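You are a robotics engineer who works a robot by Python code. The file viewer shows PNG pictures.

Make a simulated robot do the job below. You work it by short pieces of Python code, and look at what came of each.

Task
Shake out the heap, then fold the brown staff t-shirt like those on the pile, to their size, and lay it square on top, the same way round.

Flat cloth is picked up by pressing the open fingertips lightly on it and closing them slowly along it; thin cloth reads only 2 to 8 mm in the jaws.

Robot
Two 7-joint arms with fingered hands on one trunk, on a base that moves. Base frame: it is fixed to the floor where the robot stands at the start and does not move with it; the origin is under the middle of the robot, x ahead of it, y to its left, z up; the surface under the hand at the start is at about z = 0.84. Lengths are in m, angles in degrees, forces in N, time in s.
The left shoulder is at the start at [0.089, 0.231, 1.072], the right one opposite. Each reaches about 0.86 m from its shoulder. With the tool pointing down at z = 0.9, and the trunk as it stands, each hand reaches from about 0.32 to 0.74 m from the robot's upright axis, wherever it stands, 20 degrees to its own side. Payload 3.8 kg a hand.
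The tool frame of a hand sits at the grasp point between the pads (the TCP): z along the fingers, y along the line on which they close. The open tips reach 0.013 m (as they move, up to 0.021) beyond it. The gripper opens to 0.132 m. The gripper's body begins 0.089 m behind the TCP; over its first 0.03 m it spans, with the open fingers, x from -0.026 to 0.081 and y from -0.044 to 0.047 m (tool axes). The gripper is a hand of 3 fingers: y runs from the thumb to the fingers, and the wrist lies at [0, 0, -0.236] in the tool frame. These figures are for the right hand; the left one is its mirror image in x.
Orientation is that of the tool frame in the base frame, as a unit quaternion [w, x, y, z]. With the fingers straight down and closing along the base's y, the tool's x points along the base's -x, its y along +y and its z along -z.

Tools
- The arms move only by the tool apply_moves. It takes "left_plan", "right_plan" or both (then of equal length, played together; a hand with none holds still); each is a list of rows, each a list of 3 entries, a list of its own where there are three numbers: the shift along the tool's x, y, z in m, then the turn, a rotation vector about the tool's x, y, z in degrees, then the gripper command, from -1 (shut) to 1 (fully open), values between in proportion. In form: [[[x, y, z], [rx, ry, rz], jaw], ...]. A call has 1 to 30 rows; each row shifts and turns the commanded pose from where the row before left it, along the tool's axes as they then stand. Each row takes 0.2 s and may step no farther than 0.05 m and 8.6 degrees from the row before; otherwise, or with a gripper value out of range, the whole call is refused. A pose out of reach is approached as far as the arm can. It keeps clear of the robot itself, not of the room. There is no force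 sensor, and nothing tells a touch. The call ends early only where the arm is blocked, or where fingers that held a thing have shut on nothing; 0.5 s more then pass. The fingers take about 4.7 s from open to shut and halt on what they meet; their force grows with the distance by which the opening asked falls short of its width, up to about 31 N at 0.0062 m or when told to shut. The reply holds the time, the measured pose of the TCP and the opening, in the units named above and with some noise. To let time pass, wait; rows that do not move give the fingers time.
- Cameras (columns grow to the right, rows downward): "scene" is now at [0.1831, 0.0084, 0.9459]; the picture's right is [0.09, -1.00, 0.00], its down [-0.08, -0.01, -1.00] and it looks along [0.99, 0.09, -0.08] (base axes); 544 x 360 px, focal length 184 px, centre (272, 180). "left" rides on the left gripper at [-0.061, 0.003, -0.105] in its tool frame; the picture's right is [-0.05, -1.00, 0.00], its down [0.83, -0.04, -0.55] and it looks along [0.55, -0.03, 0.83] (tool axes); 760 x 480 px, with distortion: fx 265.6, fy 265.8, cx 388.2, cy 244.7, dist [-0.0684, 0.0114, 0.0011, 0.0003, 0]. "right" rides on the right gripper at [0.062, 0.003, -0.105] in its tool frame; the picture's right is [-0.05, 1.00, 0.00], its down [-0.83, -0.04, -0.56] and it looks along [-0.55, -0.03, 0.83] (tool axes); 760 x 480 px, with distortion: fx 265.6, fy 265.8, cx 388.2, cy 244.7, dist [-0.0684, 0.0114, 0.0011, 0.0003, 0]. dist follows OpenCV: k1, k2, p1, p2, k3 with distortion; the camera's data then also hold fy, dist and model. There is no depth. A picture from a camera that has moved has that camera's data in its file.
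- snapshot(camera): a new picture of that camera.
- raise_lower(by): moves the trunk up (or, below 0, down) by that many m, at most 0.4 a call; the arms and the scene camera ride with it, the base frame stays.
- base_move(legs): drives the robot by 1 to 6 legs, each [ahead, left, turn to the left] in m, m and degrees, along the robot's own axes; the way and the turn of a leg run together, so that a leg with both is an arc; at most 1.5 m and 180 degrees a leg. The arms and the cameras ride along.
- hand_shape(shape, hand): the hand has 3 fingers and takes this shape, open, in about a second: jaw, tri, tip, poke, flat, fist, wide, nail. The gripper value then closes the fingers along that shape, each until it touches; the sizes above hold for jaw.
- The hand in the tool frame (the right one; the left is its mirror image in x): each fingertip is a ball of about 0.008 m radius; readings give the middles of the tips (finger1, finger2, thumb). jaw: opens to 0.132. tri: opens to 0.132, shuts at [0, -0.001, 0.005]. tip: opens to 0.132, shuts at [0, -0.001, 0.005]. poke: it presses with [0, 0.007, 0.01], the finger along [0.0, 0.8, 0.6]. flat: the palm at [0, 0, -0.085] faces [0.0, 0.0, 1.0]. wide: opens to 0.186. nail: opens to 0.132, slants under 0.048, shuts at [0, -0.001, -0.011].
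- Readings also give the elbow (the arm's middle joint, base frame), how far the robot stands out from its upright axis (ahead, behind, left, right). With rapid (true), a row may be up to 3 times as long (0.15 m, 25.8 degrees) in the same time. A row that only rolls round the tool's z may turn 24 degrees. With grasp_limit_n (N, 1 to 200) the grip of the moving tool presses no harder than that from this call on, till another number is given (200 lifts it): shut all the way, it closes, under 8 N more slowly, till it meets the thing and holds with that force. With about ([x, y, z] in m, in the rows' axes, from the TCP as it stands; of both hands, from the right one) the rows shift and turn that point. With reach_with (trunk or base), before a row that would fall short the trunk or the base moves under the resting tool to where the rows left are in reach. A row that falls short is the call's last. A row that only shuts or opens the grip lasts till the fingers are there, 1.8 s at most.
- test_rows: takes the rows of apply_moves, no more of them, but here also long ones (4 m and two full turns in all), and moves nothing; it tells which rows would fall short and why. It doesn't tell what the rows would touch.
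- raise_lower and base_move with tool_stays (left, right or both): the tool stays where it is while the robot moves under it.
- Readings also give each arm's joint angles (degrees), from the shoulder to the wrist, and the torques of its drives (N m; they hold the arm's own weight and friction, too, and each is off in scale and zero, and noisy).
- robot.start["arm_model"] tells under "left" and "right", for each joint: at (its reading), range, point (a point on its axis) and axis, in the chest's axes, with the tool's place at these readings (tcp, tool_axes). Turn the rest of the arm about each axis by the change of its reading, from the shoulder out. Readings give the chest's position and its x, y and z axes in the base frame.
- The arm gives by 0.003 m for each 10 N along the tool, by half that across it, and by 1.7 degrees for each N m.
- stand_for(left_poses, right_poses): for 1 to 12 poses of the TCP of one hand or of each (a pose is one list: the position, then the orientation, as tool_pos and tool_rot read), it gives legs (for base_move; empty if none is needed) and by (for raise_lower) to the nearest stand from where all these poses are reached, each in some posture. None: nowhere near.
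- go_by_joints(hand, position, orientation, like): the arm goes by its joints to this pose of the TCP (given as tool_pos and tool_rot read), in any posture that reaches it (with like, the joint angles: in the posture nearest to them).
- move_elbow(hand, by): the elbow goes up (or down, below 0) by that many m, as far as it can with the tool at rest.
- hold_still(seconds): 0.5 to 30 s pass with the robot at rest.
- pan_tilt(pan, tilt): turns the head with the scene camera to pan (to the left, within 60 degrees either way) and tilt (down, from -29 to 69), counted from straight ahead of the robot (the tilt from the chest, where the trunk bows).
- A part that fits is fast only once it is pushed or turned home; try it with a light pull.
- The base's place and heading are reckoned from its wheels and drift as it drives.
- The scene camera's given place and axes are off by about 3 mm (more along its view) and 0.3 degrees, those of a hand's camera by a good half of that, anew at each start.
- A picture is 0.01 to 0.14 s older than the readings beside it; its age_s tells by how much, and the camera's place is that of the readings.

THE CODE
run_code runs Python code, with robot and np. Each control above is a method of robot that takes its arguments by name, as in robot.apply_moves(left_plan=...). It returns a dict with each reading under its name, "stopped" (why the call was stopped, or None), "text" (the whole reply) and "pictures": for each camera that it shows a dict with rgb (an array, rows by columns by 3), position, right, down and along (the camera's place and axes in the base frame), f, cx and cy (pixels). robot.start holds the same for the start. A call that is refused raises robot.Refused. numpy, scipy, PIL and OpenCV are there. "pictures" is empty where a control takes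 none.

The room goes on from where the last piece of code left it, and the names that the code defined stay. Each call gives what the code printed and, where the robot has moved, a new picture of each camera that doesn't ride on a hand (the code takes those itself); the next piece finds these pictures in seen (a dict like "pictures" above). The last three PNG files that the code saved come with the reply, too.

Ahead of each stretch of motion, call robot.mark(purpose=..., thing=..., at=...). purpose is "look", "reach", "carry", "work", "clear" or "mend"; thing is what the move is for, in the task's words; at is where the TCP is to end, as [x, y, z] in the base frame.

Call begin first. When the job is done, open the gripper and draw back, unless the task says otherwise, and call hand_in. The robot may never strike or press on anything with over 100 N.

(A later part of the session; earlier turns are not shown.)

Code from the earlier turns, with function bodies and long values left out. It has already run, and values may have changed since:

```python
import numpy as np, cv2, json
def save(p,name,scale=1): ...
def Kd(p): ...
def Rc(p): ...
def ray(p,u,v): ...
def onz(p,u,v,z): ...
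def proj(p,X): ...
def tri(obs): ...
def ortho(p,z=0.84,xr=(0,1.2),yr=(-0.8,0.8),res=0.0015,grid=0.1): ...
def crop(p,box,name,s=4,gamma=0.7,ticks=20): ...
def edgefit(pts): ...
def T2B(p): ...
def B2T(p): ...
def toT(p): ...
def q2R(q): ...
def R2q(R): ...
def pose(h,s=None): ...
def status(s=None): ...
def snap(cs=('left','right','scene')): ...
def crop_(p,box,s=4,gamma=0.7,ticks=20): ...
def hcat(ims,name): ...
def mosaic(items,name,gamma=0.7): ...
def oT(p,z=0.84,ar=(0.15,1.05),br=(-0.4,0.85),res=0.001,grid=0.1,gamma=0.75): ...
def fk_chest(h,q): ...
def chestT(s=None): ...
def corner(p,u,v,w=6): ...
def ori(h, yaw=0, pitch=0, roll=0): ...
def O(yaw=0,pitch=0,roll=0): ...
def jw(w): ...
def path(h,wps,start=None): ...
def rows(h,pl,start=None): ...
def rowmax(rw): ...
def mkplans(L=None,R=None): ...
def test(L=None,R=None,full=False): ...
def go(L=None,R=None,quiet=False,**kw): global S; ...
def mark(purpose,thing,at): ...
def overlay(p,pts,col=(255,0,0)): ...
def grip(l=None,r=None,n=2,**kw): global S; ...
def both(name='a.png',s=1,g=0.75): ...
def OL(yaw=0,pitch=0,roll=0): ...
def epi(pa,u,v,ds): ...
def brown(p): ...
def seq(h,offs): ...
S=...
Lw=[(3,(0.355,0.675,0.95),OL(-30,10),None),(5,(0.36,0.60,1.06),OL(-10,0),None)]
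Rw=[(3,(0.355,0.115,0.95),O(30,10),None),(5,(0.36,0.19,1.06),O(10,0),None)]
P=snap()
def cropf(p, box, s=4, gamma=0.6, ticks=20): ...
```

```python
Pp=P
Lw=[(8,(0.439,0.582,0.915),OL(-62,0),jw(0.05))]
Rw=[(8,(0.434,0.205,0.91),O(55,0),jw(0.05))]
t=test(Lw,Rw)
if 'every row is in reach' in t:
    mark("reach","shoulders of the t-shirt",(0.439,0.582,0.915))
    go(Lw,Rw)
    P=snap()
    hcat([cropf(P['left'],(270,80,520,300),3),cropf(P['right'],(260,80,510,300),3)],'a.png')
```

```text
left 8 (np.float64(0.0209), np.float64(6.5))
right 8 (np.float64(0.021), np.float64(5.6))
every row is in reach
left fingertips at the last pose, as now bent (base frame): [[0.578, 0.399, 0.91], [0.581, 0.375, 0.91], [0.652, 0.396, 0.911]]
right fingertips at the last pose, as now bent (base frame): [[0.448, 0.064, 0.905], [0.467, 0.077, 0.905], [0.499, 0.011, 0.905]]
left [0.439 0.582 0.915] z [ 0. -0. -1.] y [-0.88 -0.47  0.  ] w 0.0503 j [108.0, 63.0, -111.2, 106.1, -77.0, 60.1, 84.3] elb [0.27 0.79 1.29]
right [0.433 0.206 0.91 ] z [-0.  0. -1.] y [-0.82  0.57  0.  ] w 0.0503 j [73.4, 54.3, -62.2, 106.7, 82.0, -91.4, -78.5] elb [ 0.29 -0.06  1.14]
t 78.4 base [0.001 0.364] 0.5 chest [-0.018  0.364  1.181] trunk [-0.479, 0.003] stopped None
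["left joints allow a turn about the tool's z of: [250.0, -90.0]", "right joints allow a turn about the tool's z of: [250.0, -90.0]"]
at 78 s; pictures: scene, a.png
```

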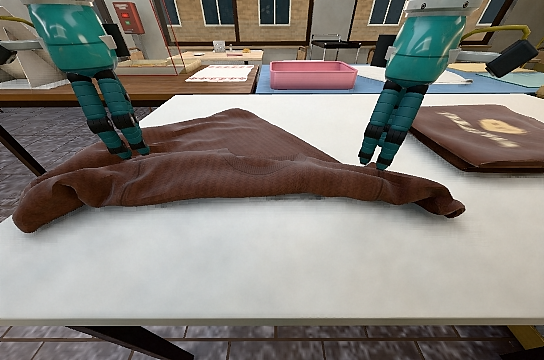

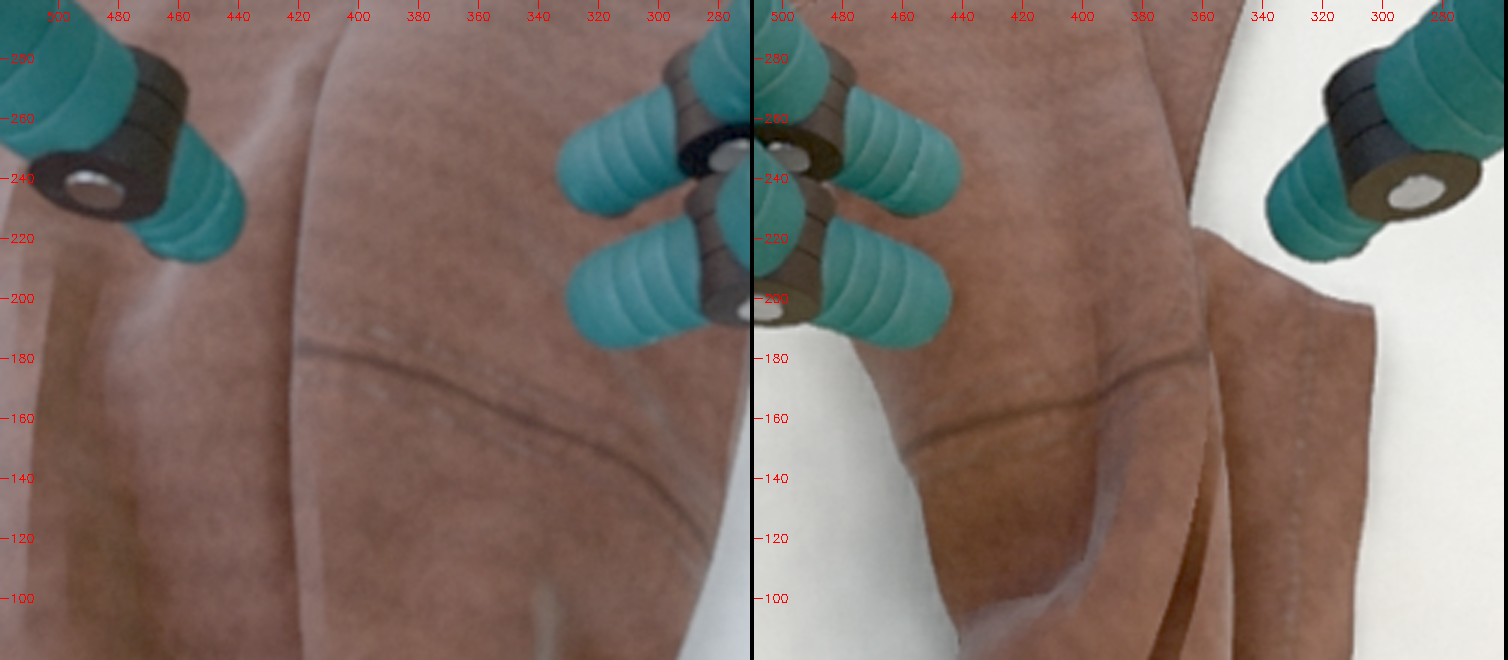

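```python
print('Lsh',tri([(Pp['left'],392,215),(P['left'],420,183)]))
print('Rsh',tri([(Pp['right'],380,207),(P['right'],358,180)]))
print('Rridge',tri([(Pp['right'],389,190),(P['right'],396,166)]))
print('Rcuff',tri([(Pp['right'],368,228),(P['right'],303,197)]))
print('Rarmpit',tri([(Pp['right'],400,221),(P['right'],364,223)]))
print(S['left_fingertips'],S['right_fingertips'])
```

```text
Lsh (array([0.456, 0.594, 0.859]), [8.167207162623646e-06, 8.167207162631696e-06])
Rsh (array([0.445, 0.191, 0.862]), [0.0006124639630033456, 0.000612463963003286])
Rridge (array([0.423, 0.199, 0.858]), [0.0007187417769304739, 0.0007187417769304788])
Rcuff (array([0.484, 0.178, 0.852]), [9.723629561732275e-05, 9.723629561729388e-05])
Rarmpit (array([0.467, 0.22 , 0.851]), [0.0013503386954277165, 0.0013503386954275508])
[[-0.0116, 0.0332, 0.0055], [0.0122, 0.0325, 0.0047], [-0.0003, -0.0337, 0.0039]] [[0.0119, 0.0326, 0.005], [-0.0121, 0.0328, 0.0049], [0.0, -0.0341, 0.004]]
at 78 s; pictures: none, as the robot has not moved
```

```python
mark("reach","shoulders of the t-shirt",(0.441,0.583,0.863))
go([(3,(0.442,0.583,0.863),None,None)],[(3,(0.434,0.204,0.863),None,None)],quiet=True)
grip(-1,-1,2)
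print(S['left_fingertips'],S['right_fingertips'])
P=snap()
hcat([cropf(P['left'],(270,100,520,320),3),cropf(P['right'],(260,100,510,320),3)],'a.png')
```

```text
left [0.441 0.583 0.863] z [-0.   -0.01 -1.  ] y [-0.88 -0.47  0.  ] w 0.0 j [102.3, 59.6, -112.4, 103.3, -81.3, 55.4, 85.6] elb [0.28 0.78 1.26]
right [0.434 0.204 0.864] z [-0.  0. -1.] y [-0.82  0.57  0.  ] w 0.0 j [69.5, 52.5, -64.6, 104.6, 77.2, -87.5, -79.4] elb [ 0.29 -0.05  1.12]
t 82.2 base [0.001 0.364] 0.5 chest [-0.018  0.364  1.181] trunk [-0.479, 0.003] stopped None
[[-0.0124, 0.0101, 0.007], [0.0123, 0.0103, 0.0057], [-0.0001, -0.0099, 0.0052]] [[0.0124, 0.009, 0.007], [-0.0127, 0.0105, 0.0053], [-0.0008, -0.0064, 0.0049]]
at 83 s; pictures: scene, a.png
```

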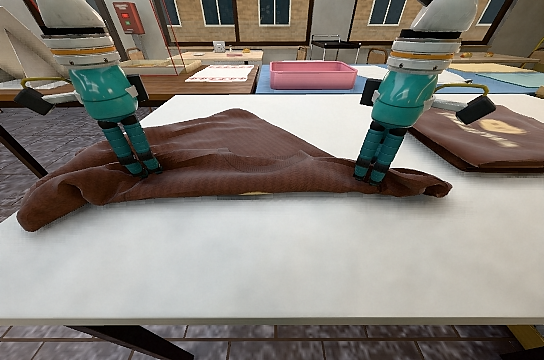

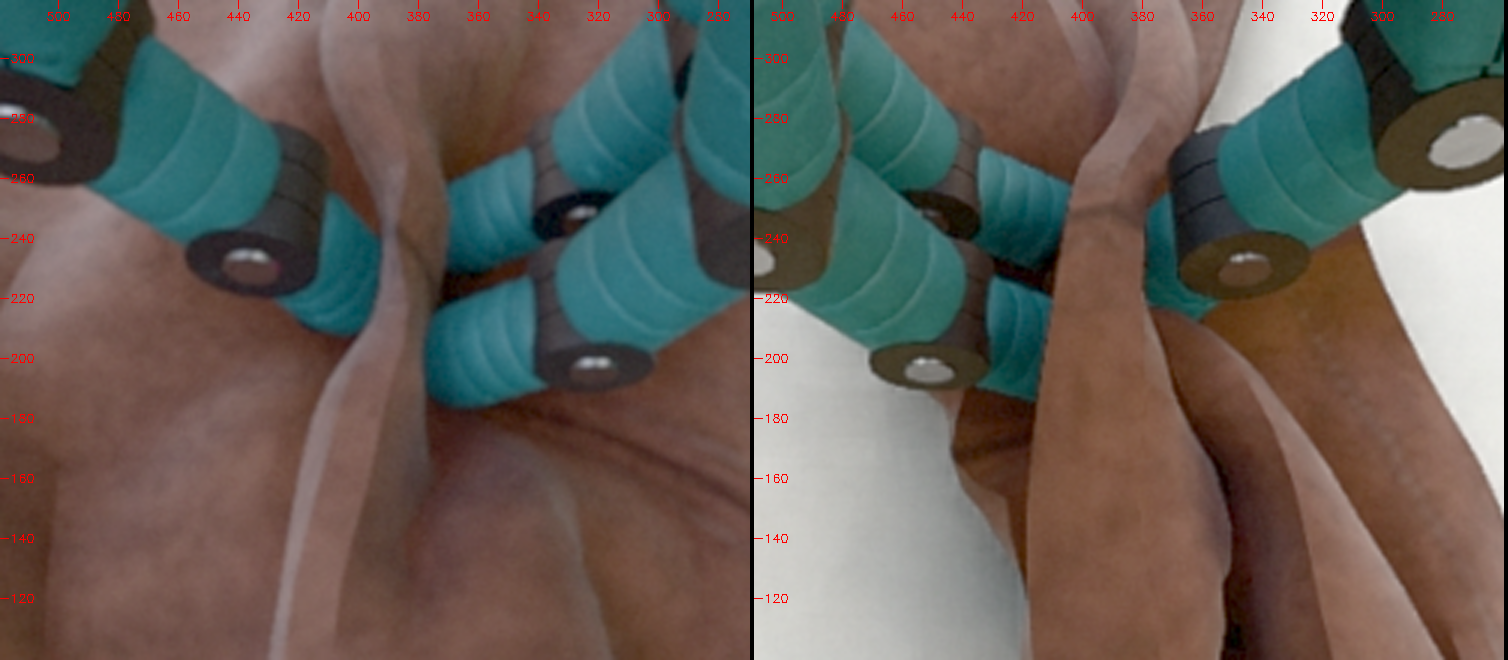

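```python
Lw=[(4,(0.45,0.582,0.99),OL(-58,5),None),(13,(0.60,0.575,1.48),OL(-35,80),None)]
Rw=[(4,(0.445,0.20,0.99),O(53,5),None),(13,(0.60,0.185,1.48),O(35,80),None)]
t=test(Lw,Rw)
if 'every row is in reach' in t:
    mark("work","shake out the t-shirt",(0.60,0.575,1.48))
    go(Lw,Rw)
    S=robot.pan_tilt(pan=0,tilt=0)
    P=snap()
    mosaic([(P['scene'],(100,0,444,330),3)],'a.png',0.6)
    hcat([crop_(P['left'],(0,0,760,480),1,0.7,0)[::-1,::-1],crop_(P['right'],(0,0,760,480),1,0.6,0)[::-1,::-1]],'b.png')
```

```text
left 17 (np.float64(0.0457), np.float64(6.0))
right 17 (np.float64(0.0459), np.float64(5.9))
every row is in reach
left fingertips at the last pose, as now bent (base frame): [[0.756, 0.317, 1.466], [0.758, 0.314, 1.49], [0.773, 0.328, 1.479]]
right fingertips at the last pose, as now bent (base frame): [[0.63, -0.028, 1.466], [0.632, -0.026, 1.49], [0.634, -0.043, 1.478]]
left [0.6   0.571 1.48 ] z [ 0.8  -0.57 -0.17] y [-0.58 -0.82 -0.01] w 0.0 j [128.0, 79.2, -83.4, 80.2, -58.8, 37.1, 86.2] elb [0.18 0.83 1.38]
right [0.602 0.186 1.48 ] z [ 0.8   0.57 -0.18] y [-0.58  0.81  0.  ] w 0.0 j [97.6, 63.8, -27.1, 81.2, 83.9, -62.5, -80.8] elb [ 0.27 -0.07  1.29]
t 87.4 base [0.001 0.364] 0.5 chest [-0.018  0.364  1.182] trunk [-0.479, 0.003] stopped None
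["left joints allow a turn about the tool's z of: [260.0, -130.0]", "right joints allow a turn about the tool's z of: [340.0, -90.0]"]
at 90 s; pictures: scene, a.png, b.png
```

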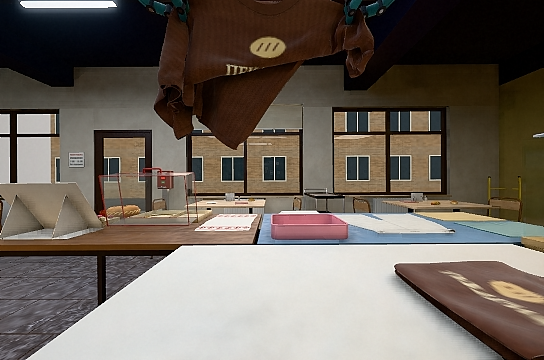

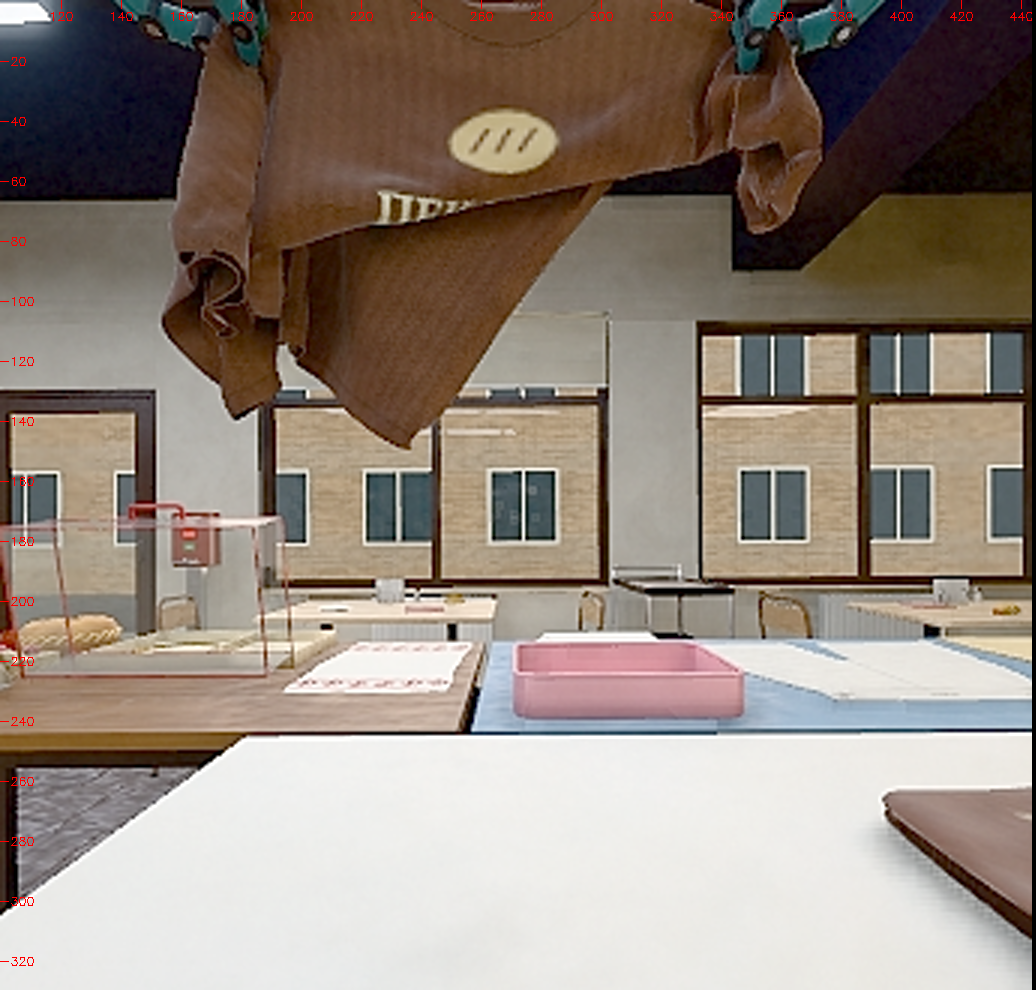

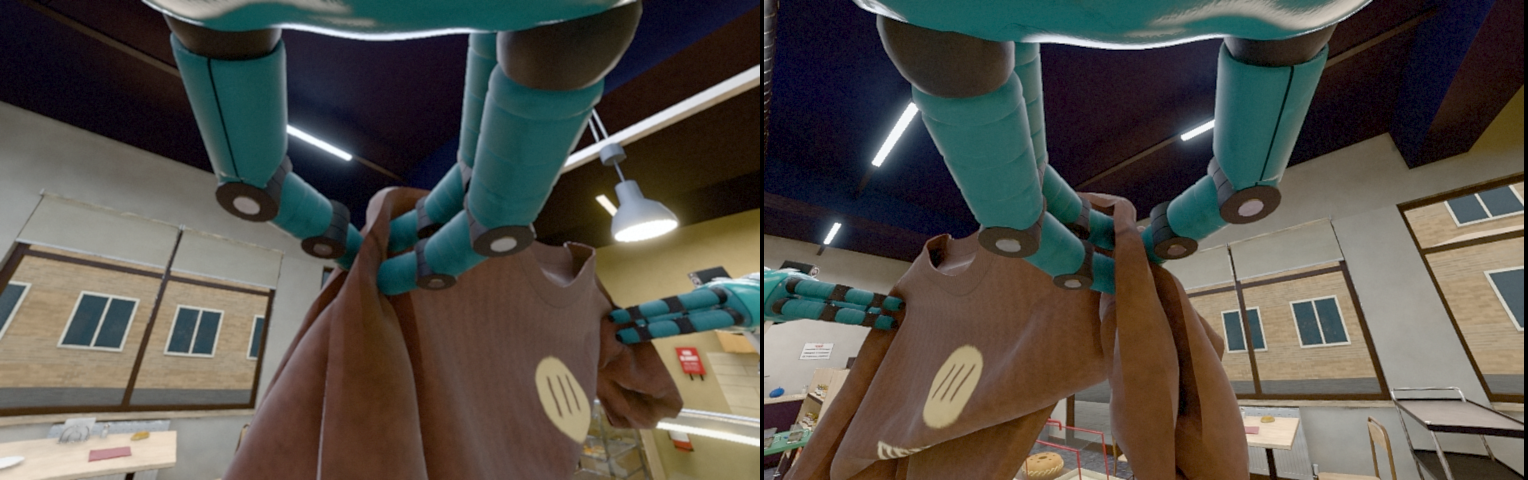

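```python
Lw=[(9,(0.70,0.578,1.17),OL(-28,65,35),None),(11,(0.50,0.580,0.915),OL(-22,45,70),None),(4,(0.41,0.582,0.885),OL(-22,40,70),None)]
Rw=[(9,(0.70,0.188,1.17),O(28,65,-35),None),(11,(0.50,0.186,0.915),O(22,45,-70),None),(4,(0.41,0.184,0.885),O(22,40,-70),None)]
print(Lw[-1][2].round(2),Rw[-1][2].round(2))
t=test(Lw,Rw)
if 'every row is in reach' in t:
    mark("mend","lay out the t-shirt",(0.41,0.582,0.885))
    go(Lw,Rw)
    S=robot.pan_tilt(pan=0,tilt=40)
    P=snap()
    mosaic([(P['scene'],(20,80,500,280),3)],'a.png',0.6)
    hcat([crop_(P['left'],(0,0,760,480),1,0.7,0)[::-1,::-1],crop_(P['right'],(0,0,760,480),1,0.6,0)[::-1,::-1]],'b.png')
```

```text
[[-0.11 -0.8   0.6 ]
 [-0.97 -0.05 -0.24]
 [ 0.22 -0.6  -0.77]] [[ 0.11 -0.8   0.6 ]
 [-0.97  0.05  0.24]
 [-0.22 -0.6  -0.77]]
left 24 (np.float64(0.0453), np.float64(4.0))
right 24 (np.float64(0.0451), np.float64(4.1))
every row is in reach
left fingertips at the last pose, as now bent (base frame): [[0.588, 0.412, 0.872], [0.576, 0.391, 0.875], [0.596, 0.397, 0.887]]
right fingertips at the last pose, as now bent (base frame): [[0.444, 0.021, 0.87], [0.448, 0.044, 0.876], [0.458, 0.027, 0.884]]
left [0.408 0.581 0.884] z [ 0.6  -0.24 -0.76] y [-0.79 -0.05 -0.6 ] w 0.0 j [78.4, 82.0, -99.8, 137.9, -158.7, 46.4, 103.7] elb [0.18 0.88 1.22]
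right [0.411 0.185 0.883] z [ 0.6   0.24 -0.76] y [-0.79  0.05 -0.61] w 0.0 j [44.8, 71.5, -58.3, 138.4, 29.3, -63.5, -95.5] elb [ 0.17 -0.15  1.1 ]
t 95.7 base [0.001 0.364] 0.5 chest [-0.018  0.364  1.181] trunk [-0.479, 0.003] stopped None
["left joints allow a turn about the tool's z of: [280.0, -170.0]", "right joints allow a turn about the tool's z of: [270.0, -140.0]"]
at 97 s; pictures: scene, a.png, b.png
```

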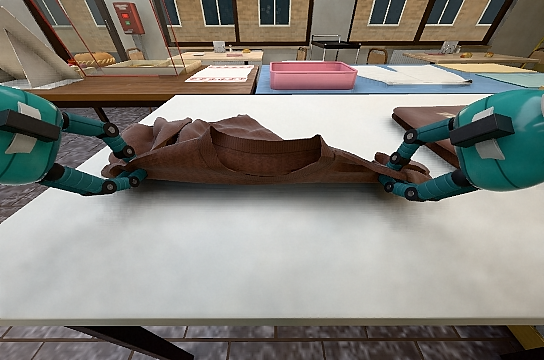

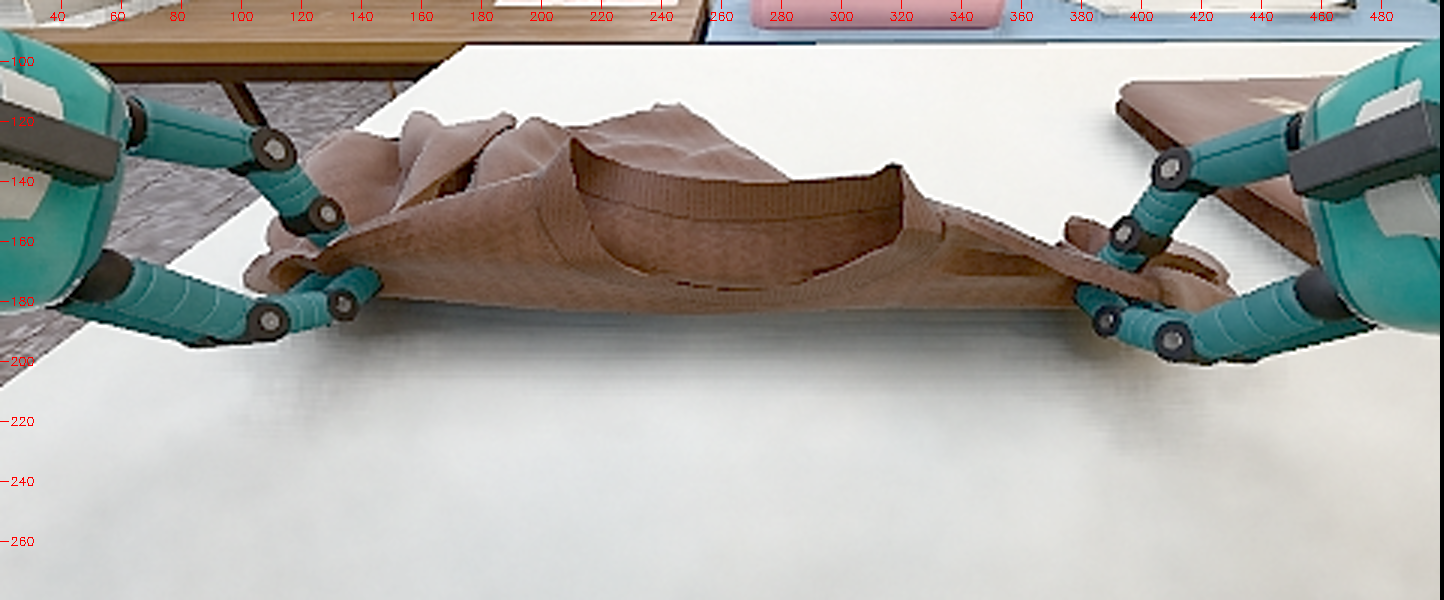

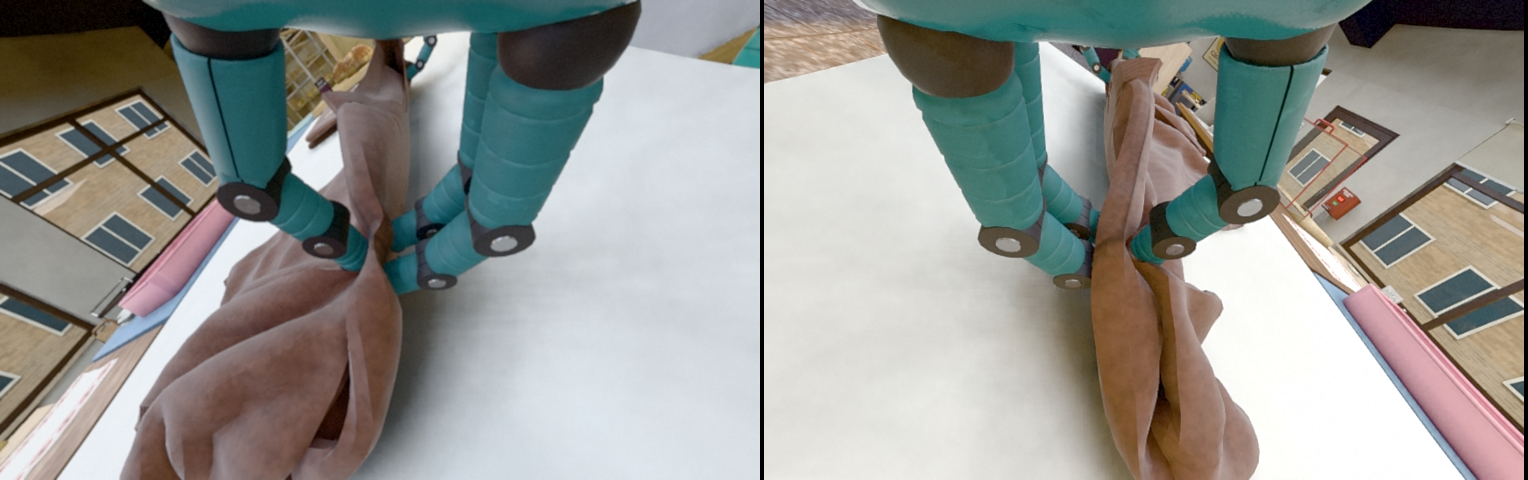

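```python
mark("mend","shoulders of the t-shirt",(0.395,0.56,0.89))
grip(jw(0.04),jw(0.04),1)
P=snap()
mosaic([(P['scene'],(20,80,500,280),3)],'a.png',0.6)
hcat([crop_(P['left'],(0,0,760,480),1,0.7,0)[::-1,::-1],crop_(P['right'],(0,0,760,480),1,0.6,0)[::-1,::-1]],'b.png')
```

```text
left [0.408 0.582 0.884] z [ 0.6  -0.24 -0.77] y [-0.8  -0.05 -0.6 ] w 0.041 j [78.5, 82.0, -99.8, 137.9, -158.6, 46.5, 103.6] elb [0.18 0.88 1.22]
right [0.411 0.185 0.883] z [ 0.6   0.24 -0.76] y [-0.79  0.05 -0.61] w 0.041 j [44.9, 71.5, -58.3, 138.3, 29.5, -63.5, -95.6] elb [ 0.17 -0.15  1.1 ]
t 98.7 base [0.001 0.364] 0.5 chest [-0.018  0.364  1.181] trunk [-0.479, 0.003] stopped None
at 99 s; pictures: scene, a.png, b.png
```

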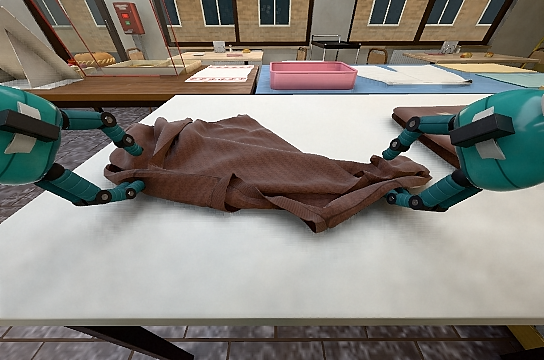

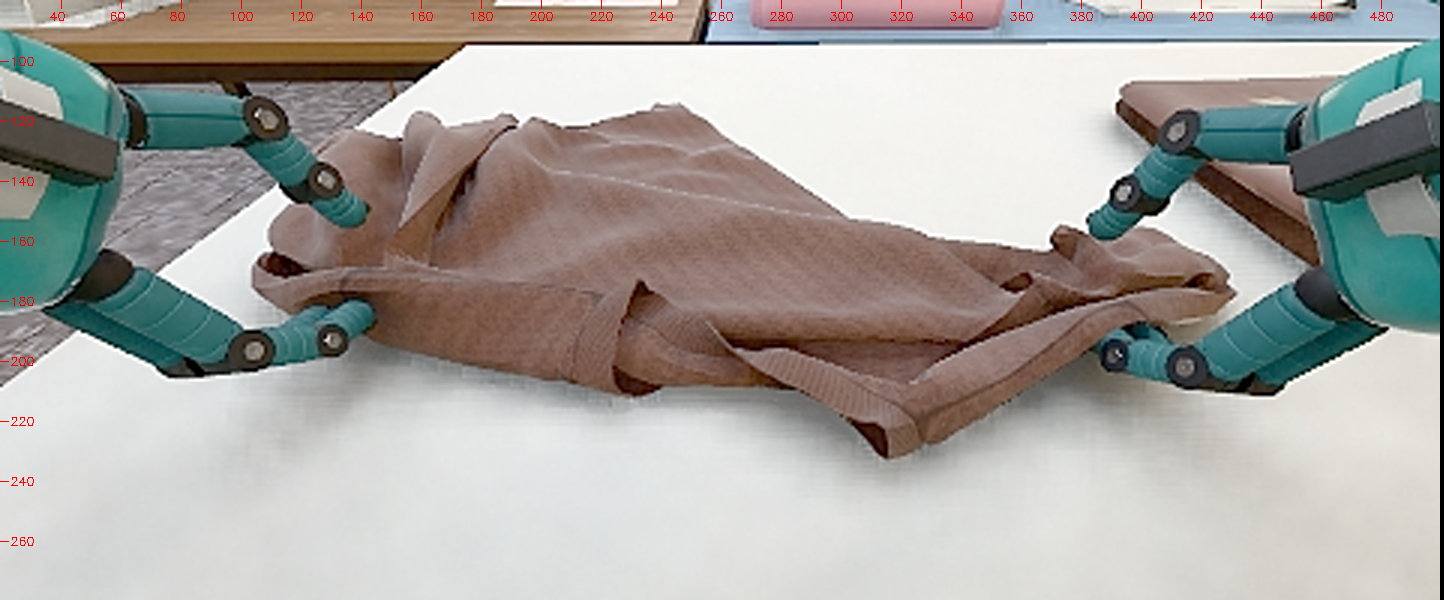

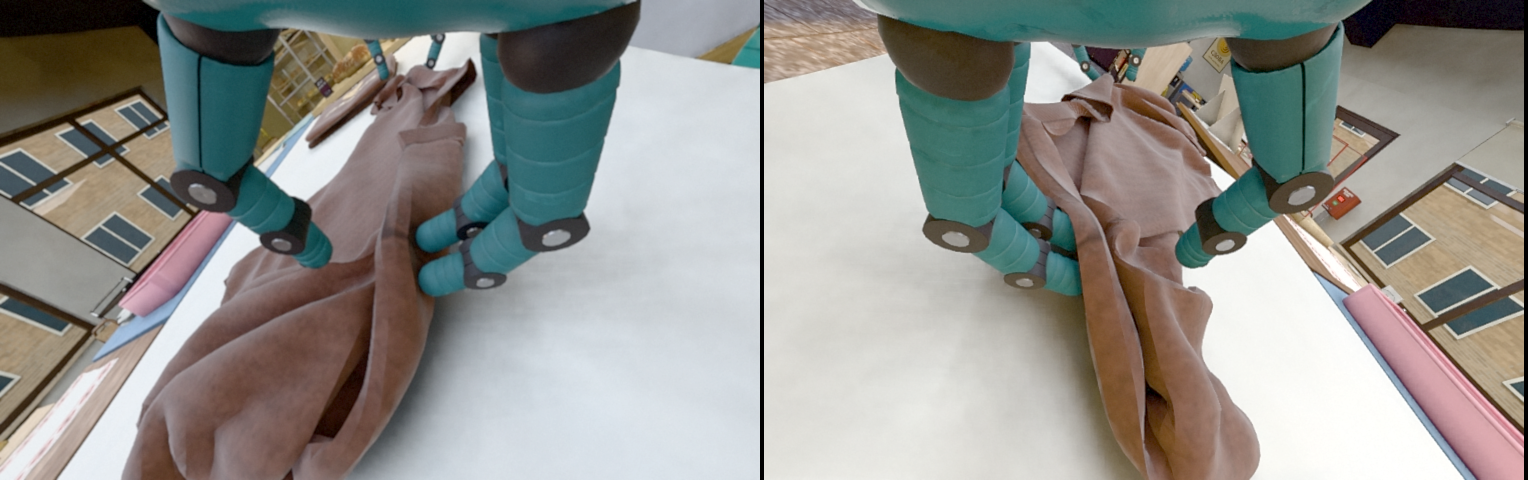

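```python
hcat([cropf(P['left'],(260,160,460,440),3),cropf(P['right'],(300,160,540,440),3)],'a.png')
mosaic([(P['scene'],(90,130,260,230),4),(P['scene'],(280,140,450,245),4)],'b.png',0.55)
```

```text
at 99 s; pictures: a.png, b.png
```

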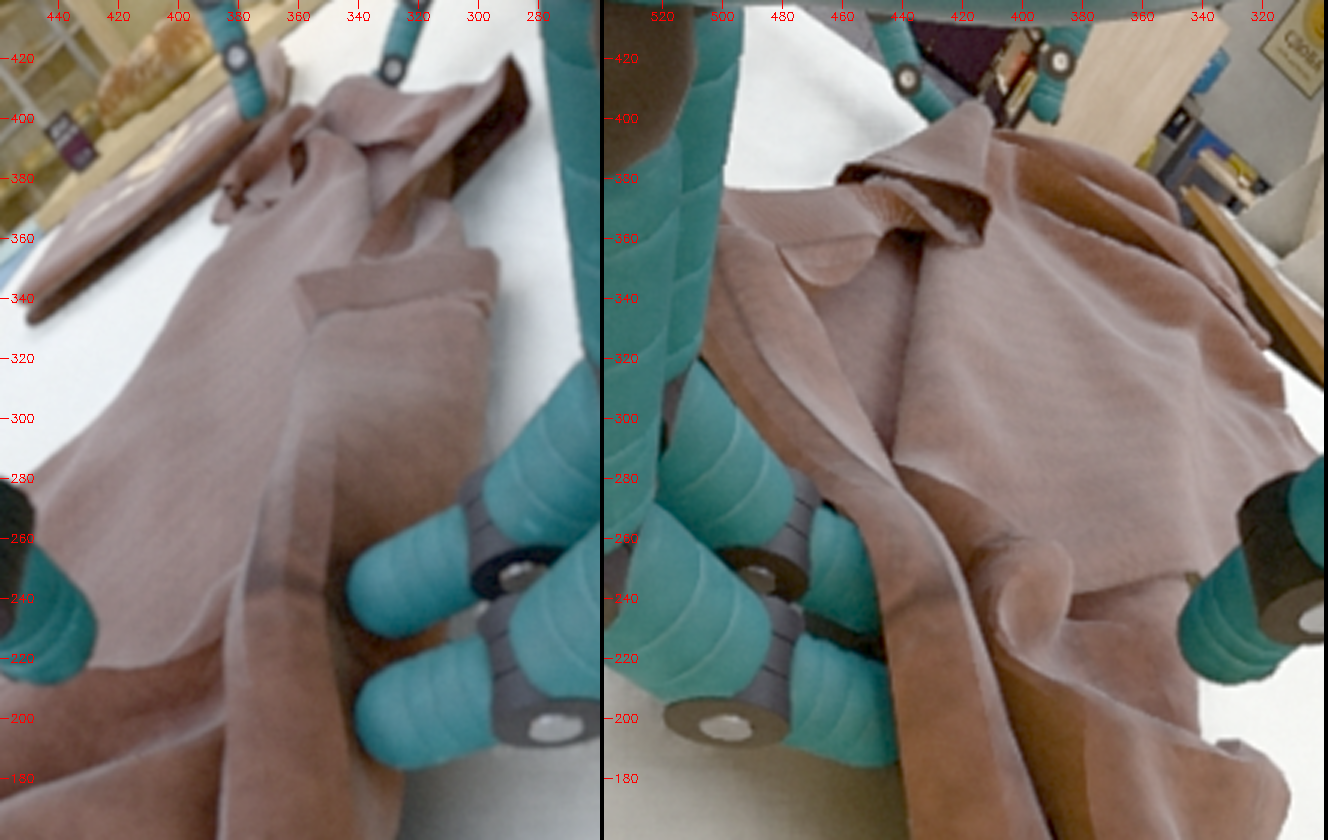

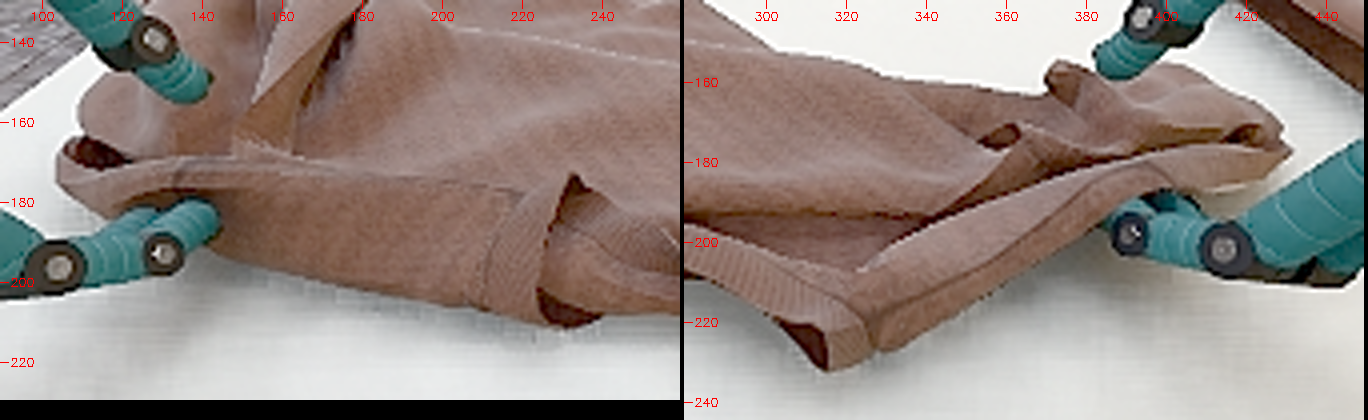

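```python
print('L seam',tri([(P['left'],365,245),(P['scene'],135,173)]))
print('L collar seam',tri([(P['left'],355,333),(P['scene'],219,178)]))
print('L collar pt',tri([(P['left'],360,347),(P['scene'],232,173),(P['right'],411,371)]))
print('L fold bottom',tri([(P['left'],297,335),(P['scene'],210,205)]))
print('R seam',tri([(P['right'],437,241),(P['scene'],397,182)]))
print('R collar seam',tri([(P['right'],500,358),(P['scene'],326,222)]))
print('R collar pt',tri([(P['left'],289,420),(P['scene'],313,221)]))
print('R extra',tri([(P['right'],441,284),(P['scene'],343,193)]),tri([(P['right'],397,258),(P['scene'],362,171)]))
def match_curve(pa,uv,pb,curve):
    X=epi(pa,*uv,np.arange(0.08,0.5,0.001)); q=proj(pb,X); c=np.array(curve,float)
    cc=np.vstack([np.linspace(c[i],c[i+1],30) for i in range(len(c)-1)])
    d=np.linalg.norm(q[:,None]-cc[None],axis=2).min(1); i=np.nanargmin(d); return X[i].round(3),q[i].round(0),round(d[i],1)
for uv in [(357,280),(355,300),(355,315)]: print(match_curve(P['left'],uv,P['scene'],[(135,173),(180,174),(219,178)]))
for uv in [(450,275),(470,300),(488,325)]: print(match_curve(P['right'],uv,P['scene'],[(397,182),(380,187),(360,202),(330,218)]))
```

```text
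L seam (array([0.401, 0.571, 0.881]), [0.0021090339209863464, 0.002109033920986606])
L collar seam (array([0.402, 0.449, 0.872]), [0.00214187373835302, 0.0021418737383526927])
L collar pt (array([0.41 , 0.427, 0.875]), [0.00697739134815726, 0.0036639296553998306, 0.006546352142740412])
L fold bottom (array([0.363, 0.457, 0.852]), [0.004288553509903667, 0.004288553509903598])
R seam (array([0.392, 0.189, 0.876]), [0.001386932277728373, 0.0013869322777281807])
R collar seam (array([0.341, 0.299, 0.857]), [0.003686914243822641, 0.003686914243822641])
R collar pt (array([0.321, 0.321, 0.872]), [0.004516499669835319, 0.004516499669835283])
R extra (array([0.398, 0.259, 0.851]), [0.0009102363921119809, 0.000910236392112032]) (array([0.423, 0.226, 0.871]), [0.0025802543489292624, 0.0025802543489292376])
(array([0.389, 0.561, 0.889]), array([135., 175.]), np.float64(2.3))
(array([0.385, 0.555, 0.895]), array([135., 174.]), np.float64(1.1))
(array([0.383, 0.548, 0.898]), array([138., 173.]), np.float64(0.2))
(array([0.386, 0.218, 0.868]), array([377., 190.]), np.float64(0.1))
(array([0.373, 0.237, 0.865]), array([366., 197.]), np.float64(0.1))
(array([0.36 , 0.26 , 0.861]), array([352., 206.]), np.float64(0.2))
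at 99 s; pictures: none, as the robot has not moved
```

```python
Pq=P
Lw=[(2,(0.39,0.582,0.90),OL(-22,34,70),None),(5,(0.38,0.53,0.92),OL(-90,0),jw(0.06))]
Rw=[(2,(0.365,0.18,0.893),O(22,34,-70),None),(5,(0.38,0.235,0.92),O(108,0),jw(0.05))]
t=test(Lw,Rw)
if 'every row is in reach' in t:
    mark("mend","shoulders of the t-shirt",(0.38,0.53,0.92))
    go(Lw,Rw)
    P=snap()
    hcat([cropf(P['left'],(260,80,520,340),3),cropf(P['right'],(260,80,520,340),3)],'a.png')
    mosaic([(P['scene'],(90,130,260,245),4),(P['scene'],(280,130,450,245),4)],'b.png',0.55)
```

```text
left 7 (np.float64(0.0171), np.float64(6.8))
right 7 (np.float64(0.0314), np.float64(7.5))
every row is in reach
left fingertips at the last pose, as now bent (base frame): [[0.519, 0.384, 0.915], [0.511, 0.362, 0.915], [0.568, 0.353, 0.916]]
right fingertips at the last pose, as now bent (base frame): [[0.409, 0.076, 0.915], [0.411, 0.1, 0.915], [0.467, 0.086, 0.916]]
left [0.38 0.53 0.92] z [-0.  0. -1.] y [-1.  0.  0.] w 0.0597 j [104.9, 61.5, -102.6, 118.7, -84.4, 64.5, 73.9] elb [0.28 0.78 1.28]
right [0.38  0.235 0.919] z [-0. -0. -1.] y [-0.95 -0.31  0.01] w 0.0499 j [56.7, 39.8, -39.1, 116.6, 69.7, -115.2, -124.9] elb [ 0.27 -0.02  1.04]
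t 104.9 base [0.001 0.364] 0.5 chest [-0.018  0.364  1.181] trunk [-0.479, 0.003] stopped None
["left joints allow a turn about the tool's z of: [240.0, -100.0]", "right joints allow a turn about the tool's z of: [290.0, -50.0]"]
at 105 s; pictures: scene, a.png, b.png
```

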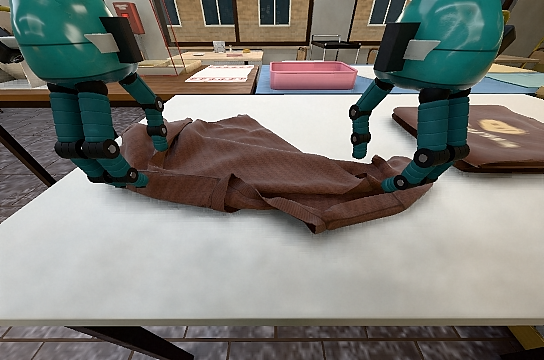

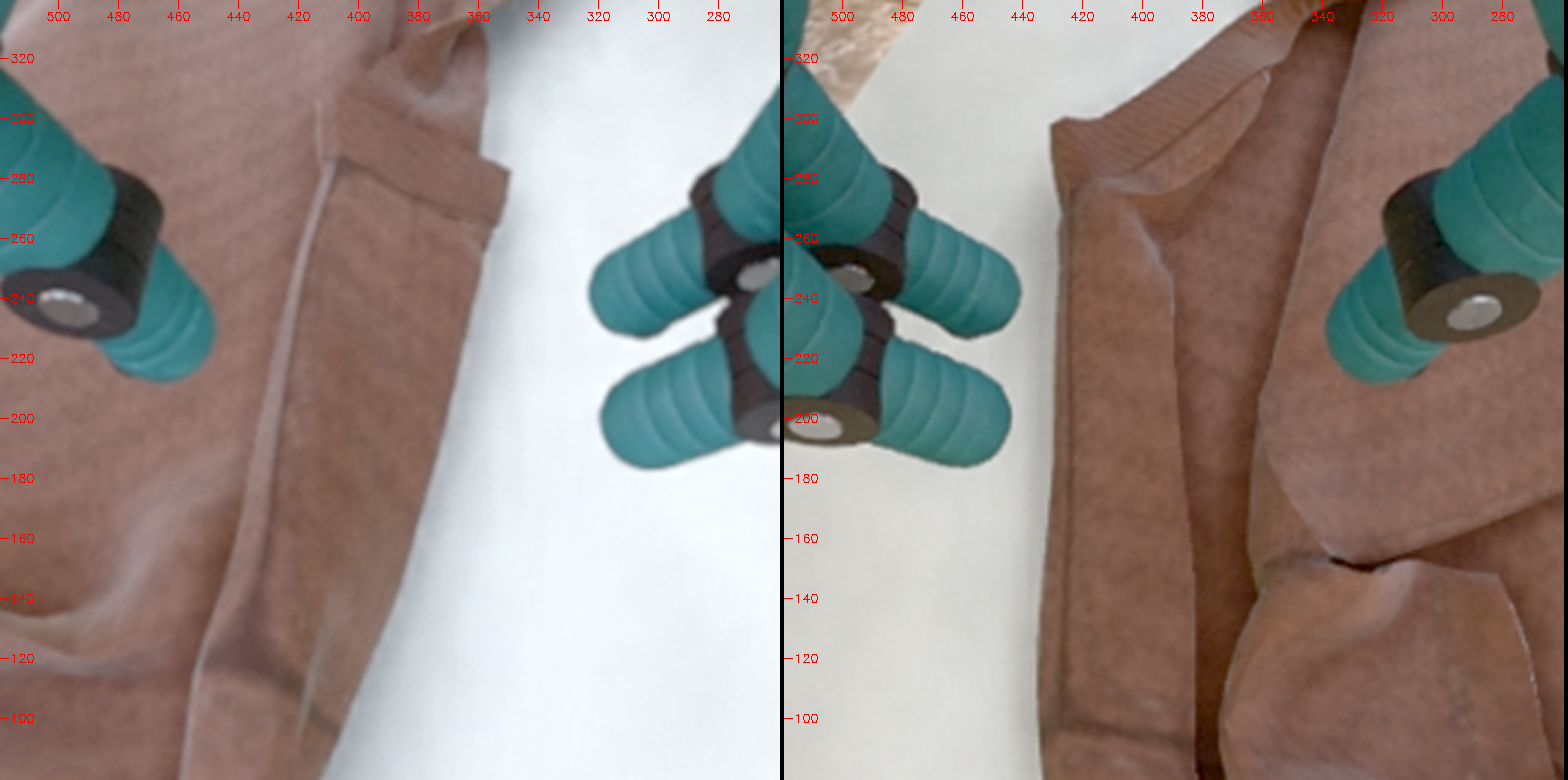

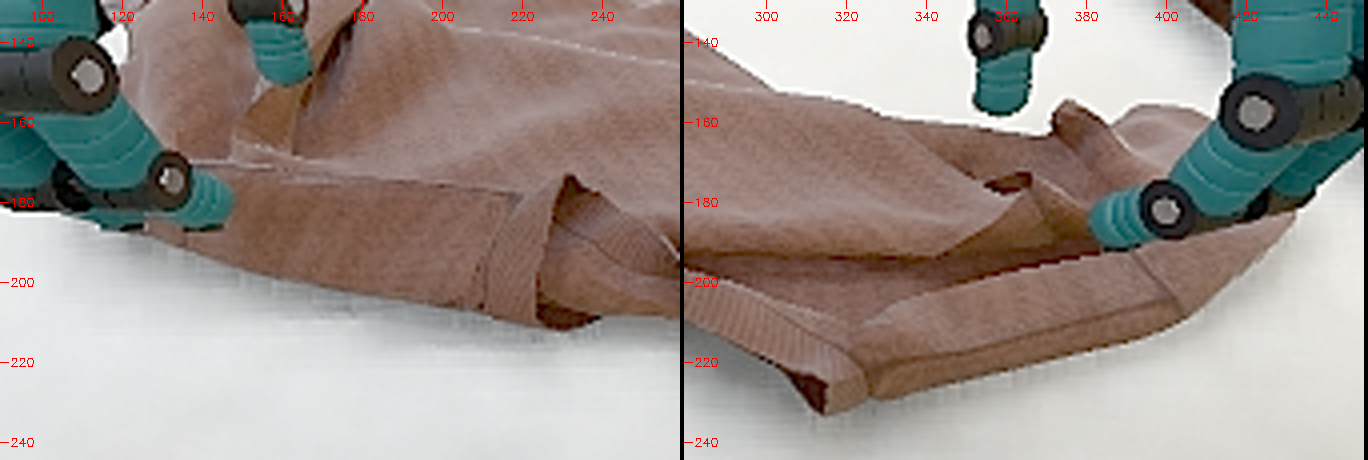

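```python
print('L seam',tri([(P['left'],440,120),(P['scene'],140,171)]))
print('L collar seam',tri([(P['left'],408,287),(P['scene'],219,178)]),tri([(P['left'],408,287),(Pq['left'],355,333)]))
print('L fold bottom',tri([(P['left'],356,265),(P['scene'],210,205)]),tri([(P['left'],356,265),(Pq['left'],297,335)]))
print('L edge',[onz(P['left'],u,v,0.872).round(3) for u,v in [(440,120),(433,170),(425,220)]], [onz(P['left'],u,v,0.852).round(3) for u,v in [(405,95),(385,145),(370,200)]])
print('R seam',tri([(P['right'],427,96),(P['scene'],402,203)]),tri([(P['right'],383,91),(P['scene'],391,191)]))
print('R collar seam',tri([(P['right'],424,274),(P['scene'],326,222)]))
print('R extra',tri([(P['right'],360,200),(P['scene'],343,193)]),tri([(P['right'],335,153),(P['scene'],365,174)]))
print('R edge',[onz(P['right'],u,v,0.853).round(3) for u,v in [(434,96),(431,150),(429,200),(384,150),(365,150)]])
```

```text
L seam (array([0.407, 0.571, 0.88 ]), [0.0034887582971664137, 0.003488758297166436])
L collar seam (array([0.401, 0.45 , 0.873]), [0.002395057572938509, 0.002395057572938545]) (array([0.4 , 0.45, 0.87]), [0.0005836265696058377, 0.0005836265696057613])
L fold bottom (array([0.36 , 0.457, 0.857]), [0.003430529579071511, 0.003430529579071482]) (array([0.358, 0.452, 0.847]), [0.0017252356588831567, 0.0017252356588831662])
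L edge [array([0.406, 0.572, 0.872]), array([0.406, 0.544, 0.872]), array([0.405, 0.511, 0.872])] [array([0.387, 0.582, 0.852]), array([0.377, 0.553, 0.852]), array([0.368, 0.514, 0.852])]
R seam (array([0.373, 0.182, 0.854]), [0.0007016346834309676, 0.0007016346834309423]) (array([0.398, 0.186, 0.854]), [0.0006227749550045097, 0.0006227749550043587])
R collar seam (array([0.334, 0.3  , 0.86 ]), [0.0001107377611547591, 0.00011073776115469746])
R extra (array([0.397, 0.257, 0.849]), [0.0015098323270304997, 0.0015098323270306053]) (array([0.417, 0.223, 0.871]), [0.001713341568101887, 0.0017133415681018082])
R edge [array([0.369, 0.18 , 0.853]), array([0.36 , 0.209, 0.853]), array([0.35 , 0.242, 0.853]), array([0.389, 0.217, 0.853]), array([0.4  , 0.22 , 0.853])]
at 105 s; pictures: none, as the robot has not moved
```

```python
Lw=[(4,(0.384,0.530,0.873),OL(-90,0),jw(0.055))]
Rw=[(4,(0.365,0.211,0.855),O(106,0),jw(0.03))]
t=test(Lw,Rw)
if 'every row is in reach' in t:
    mark("mend","shoulders of the t-shirt",(0.384,0.53,0.873))
    go(Lw,Rw)
    P=snap()
    hcat([cropf(P['left'],(260,100,520,340),3),cropf(P['right'],(260,100,520,340),3)],'a.png')
```

```text
left 4 (np.float64(0.0118), np.float64(0.0))
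right 4 (np.float64(0.0175), np.float64(0.5))
every row is in reach
left fingertips at the last pose, as now bent (base frame): [[0.514, 0.387, 0.868], [0.505, 0.364, 0.868], [0.581, 0.348, 0.869]]
right fingertips at the last pose, as now bent (base frame): [[0.382, 0.061, 0.85], [0.384, 0.085, 0.851], [0.45, 0.068, 0.852]]
left [0.384 0.53  0.873] z [ 0. -0. -1.] y [-1.  0. -0.] w 0.0546 j [100.0, 58.2, -104.9, 116.0, -89.9, 60.7, 75.3] elb [0.29 0.77 1.25]
right [0.365 0.212 0.856] z [ 0.  0. -1.] y [-0.96 -0.28 -0.  ] w 0.0277 j [54.5, 49.3, -51.1, 119.2, 68.0, -99.6, -123.2] elb [ 0.25 -0.06  1.05]
t 106.2 base [0.001 0.364] 0.5 chest [-0.018  0.364  1.181] trunk [-0.479, 0.003] stopped None
["left joints allow a turn about the tool's z of: [240.0, -90.0]", "right joints allow a turn about the tool's z of: [300.0, -50.0]"]
at 106 s; pictures: scene, a.png
```

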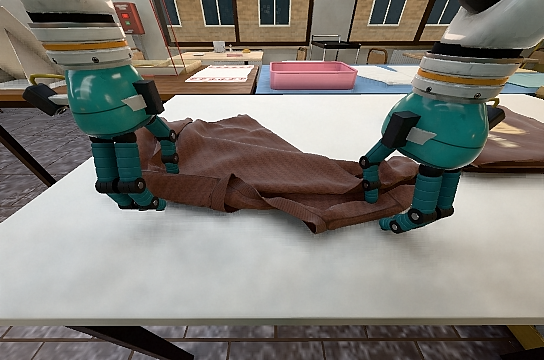

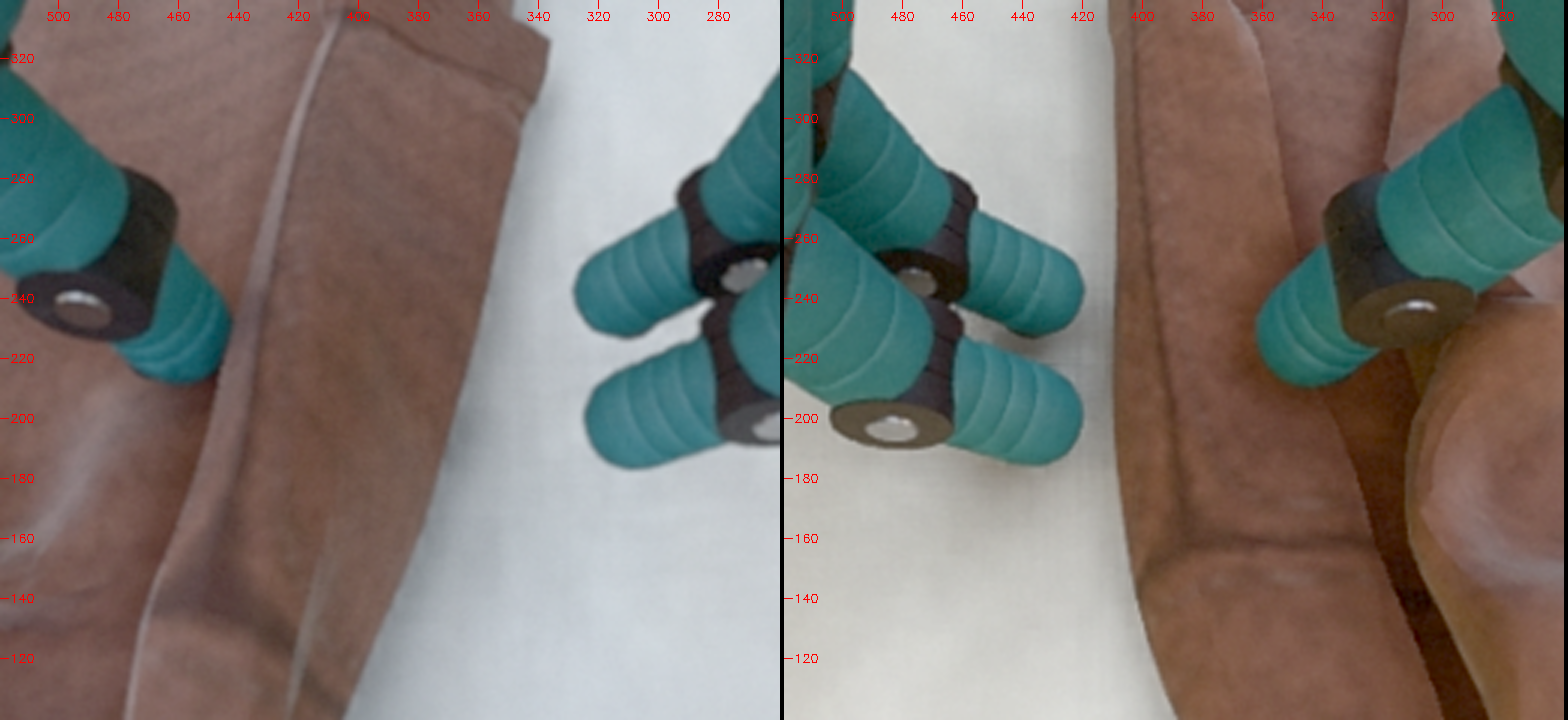

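```python
grip(-1,-1,2)
print(S['left_fingertips'],S['right_fingertips'])
P=snap()
hcat([cropf(P['left'],(260,100,520,340),3),cropf(P['right'],(260,100,520,340),3)],'a.png')
```

```text
left [0.384 0.53  0.873] z [ 0. -0. -1.] y [-1.  0. -0.] w 0.0 j [100.0, 58.2, -104.9, 116.1, -90.0, 60.7, 75.4] elb [0.29 0.77 1.25]
right [0.365 0.212 0.857] z [ 0.  0. -1.] y [-0.96 -0.28 -0.  ] w 0.0 j [54.5, 49.3, -51.0, 119.5, 67.9, -99.6, -123.0] elb [ 0.25 -0.06  1.05]
t 109.8 base [0.001 0.364] 0.5 chest [-0.018  0.364  1.181] trunk [-0.479, 0.003] stopped None
[[-0.0119, -0.0043, 0.0023], [0.0119, -0.0056, 0.0017], [-0.0001, 0.0084, -0.0021]] [[0.0121, 0.0039, 0.0047], [-0.0115, 0.0033, 0.006], [0.0003, -0.0091, 0.0037]]
at 111 s; pictures: scene, a.png
```

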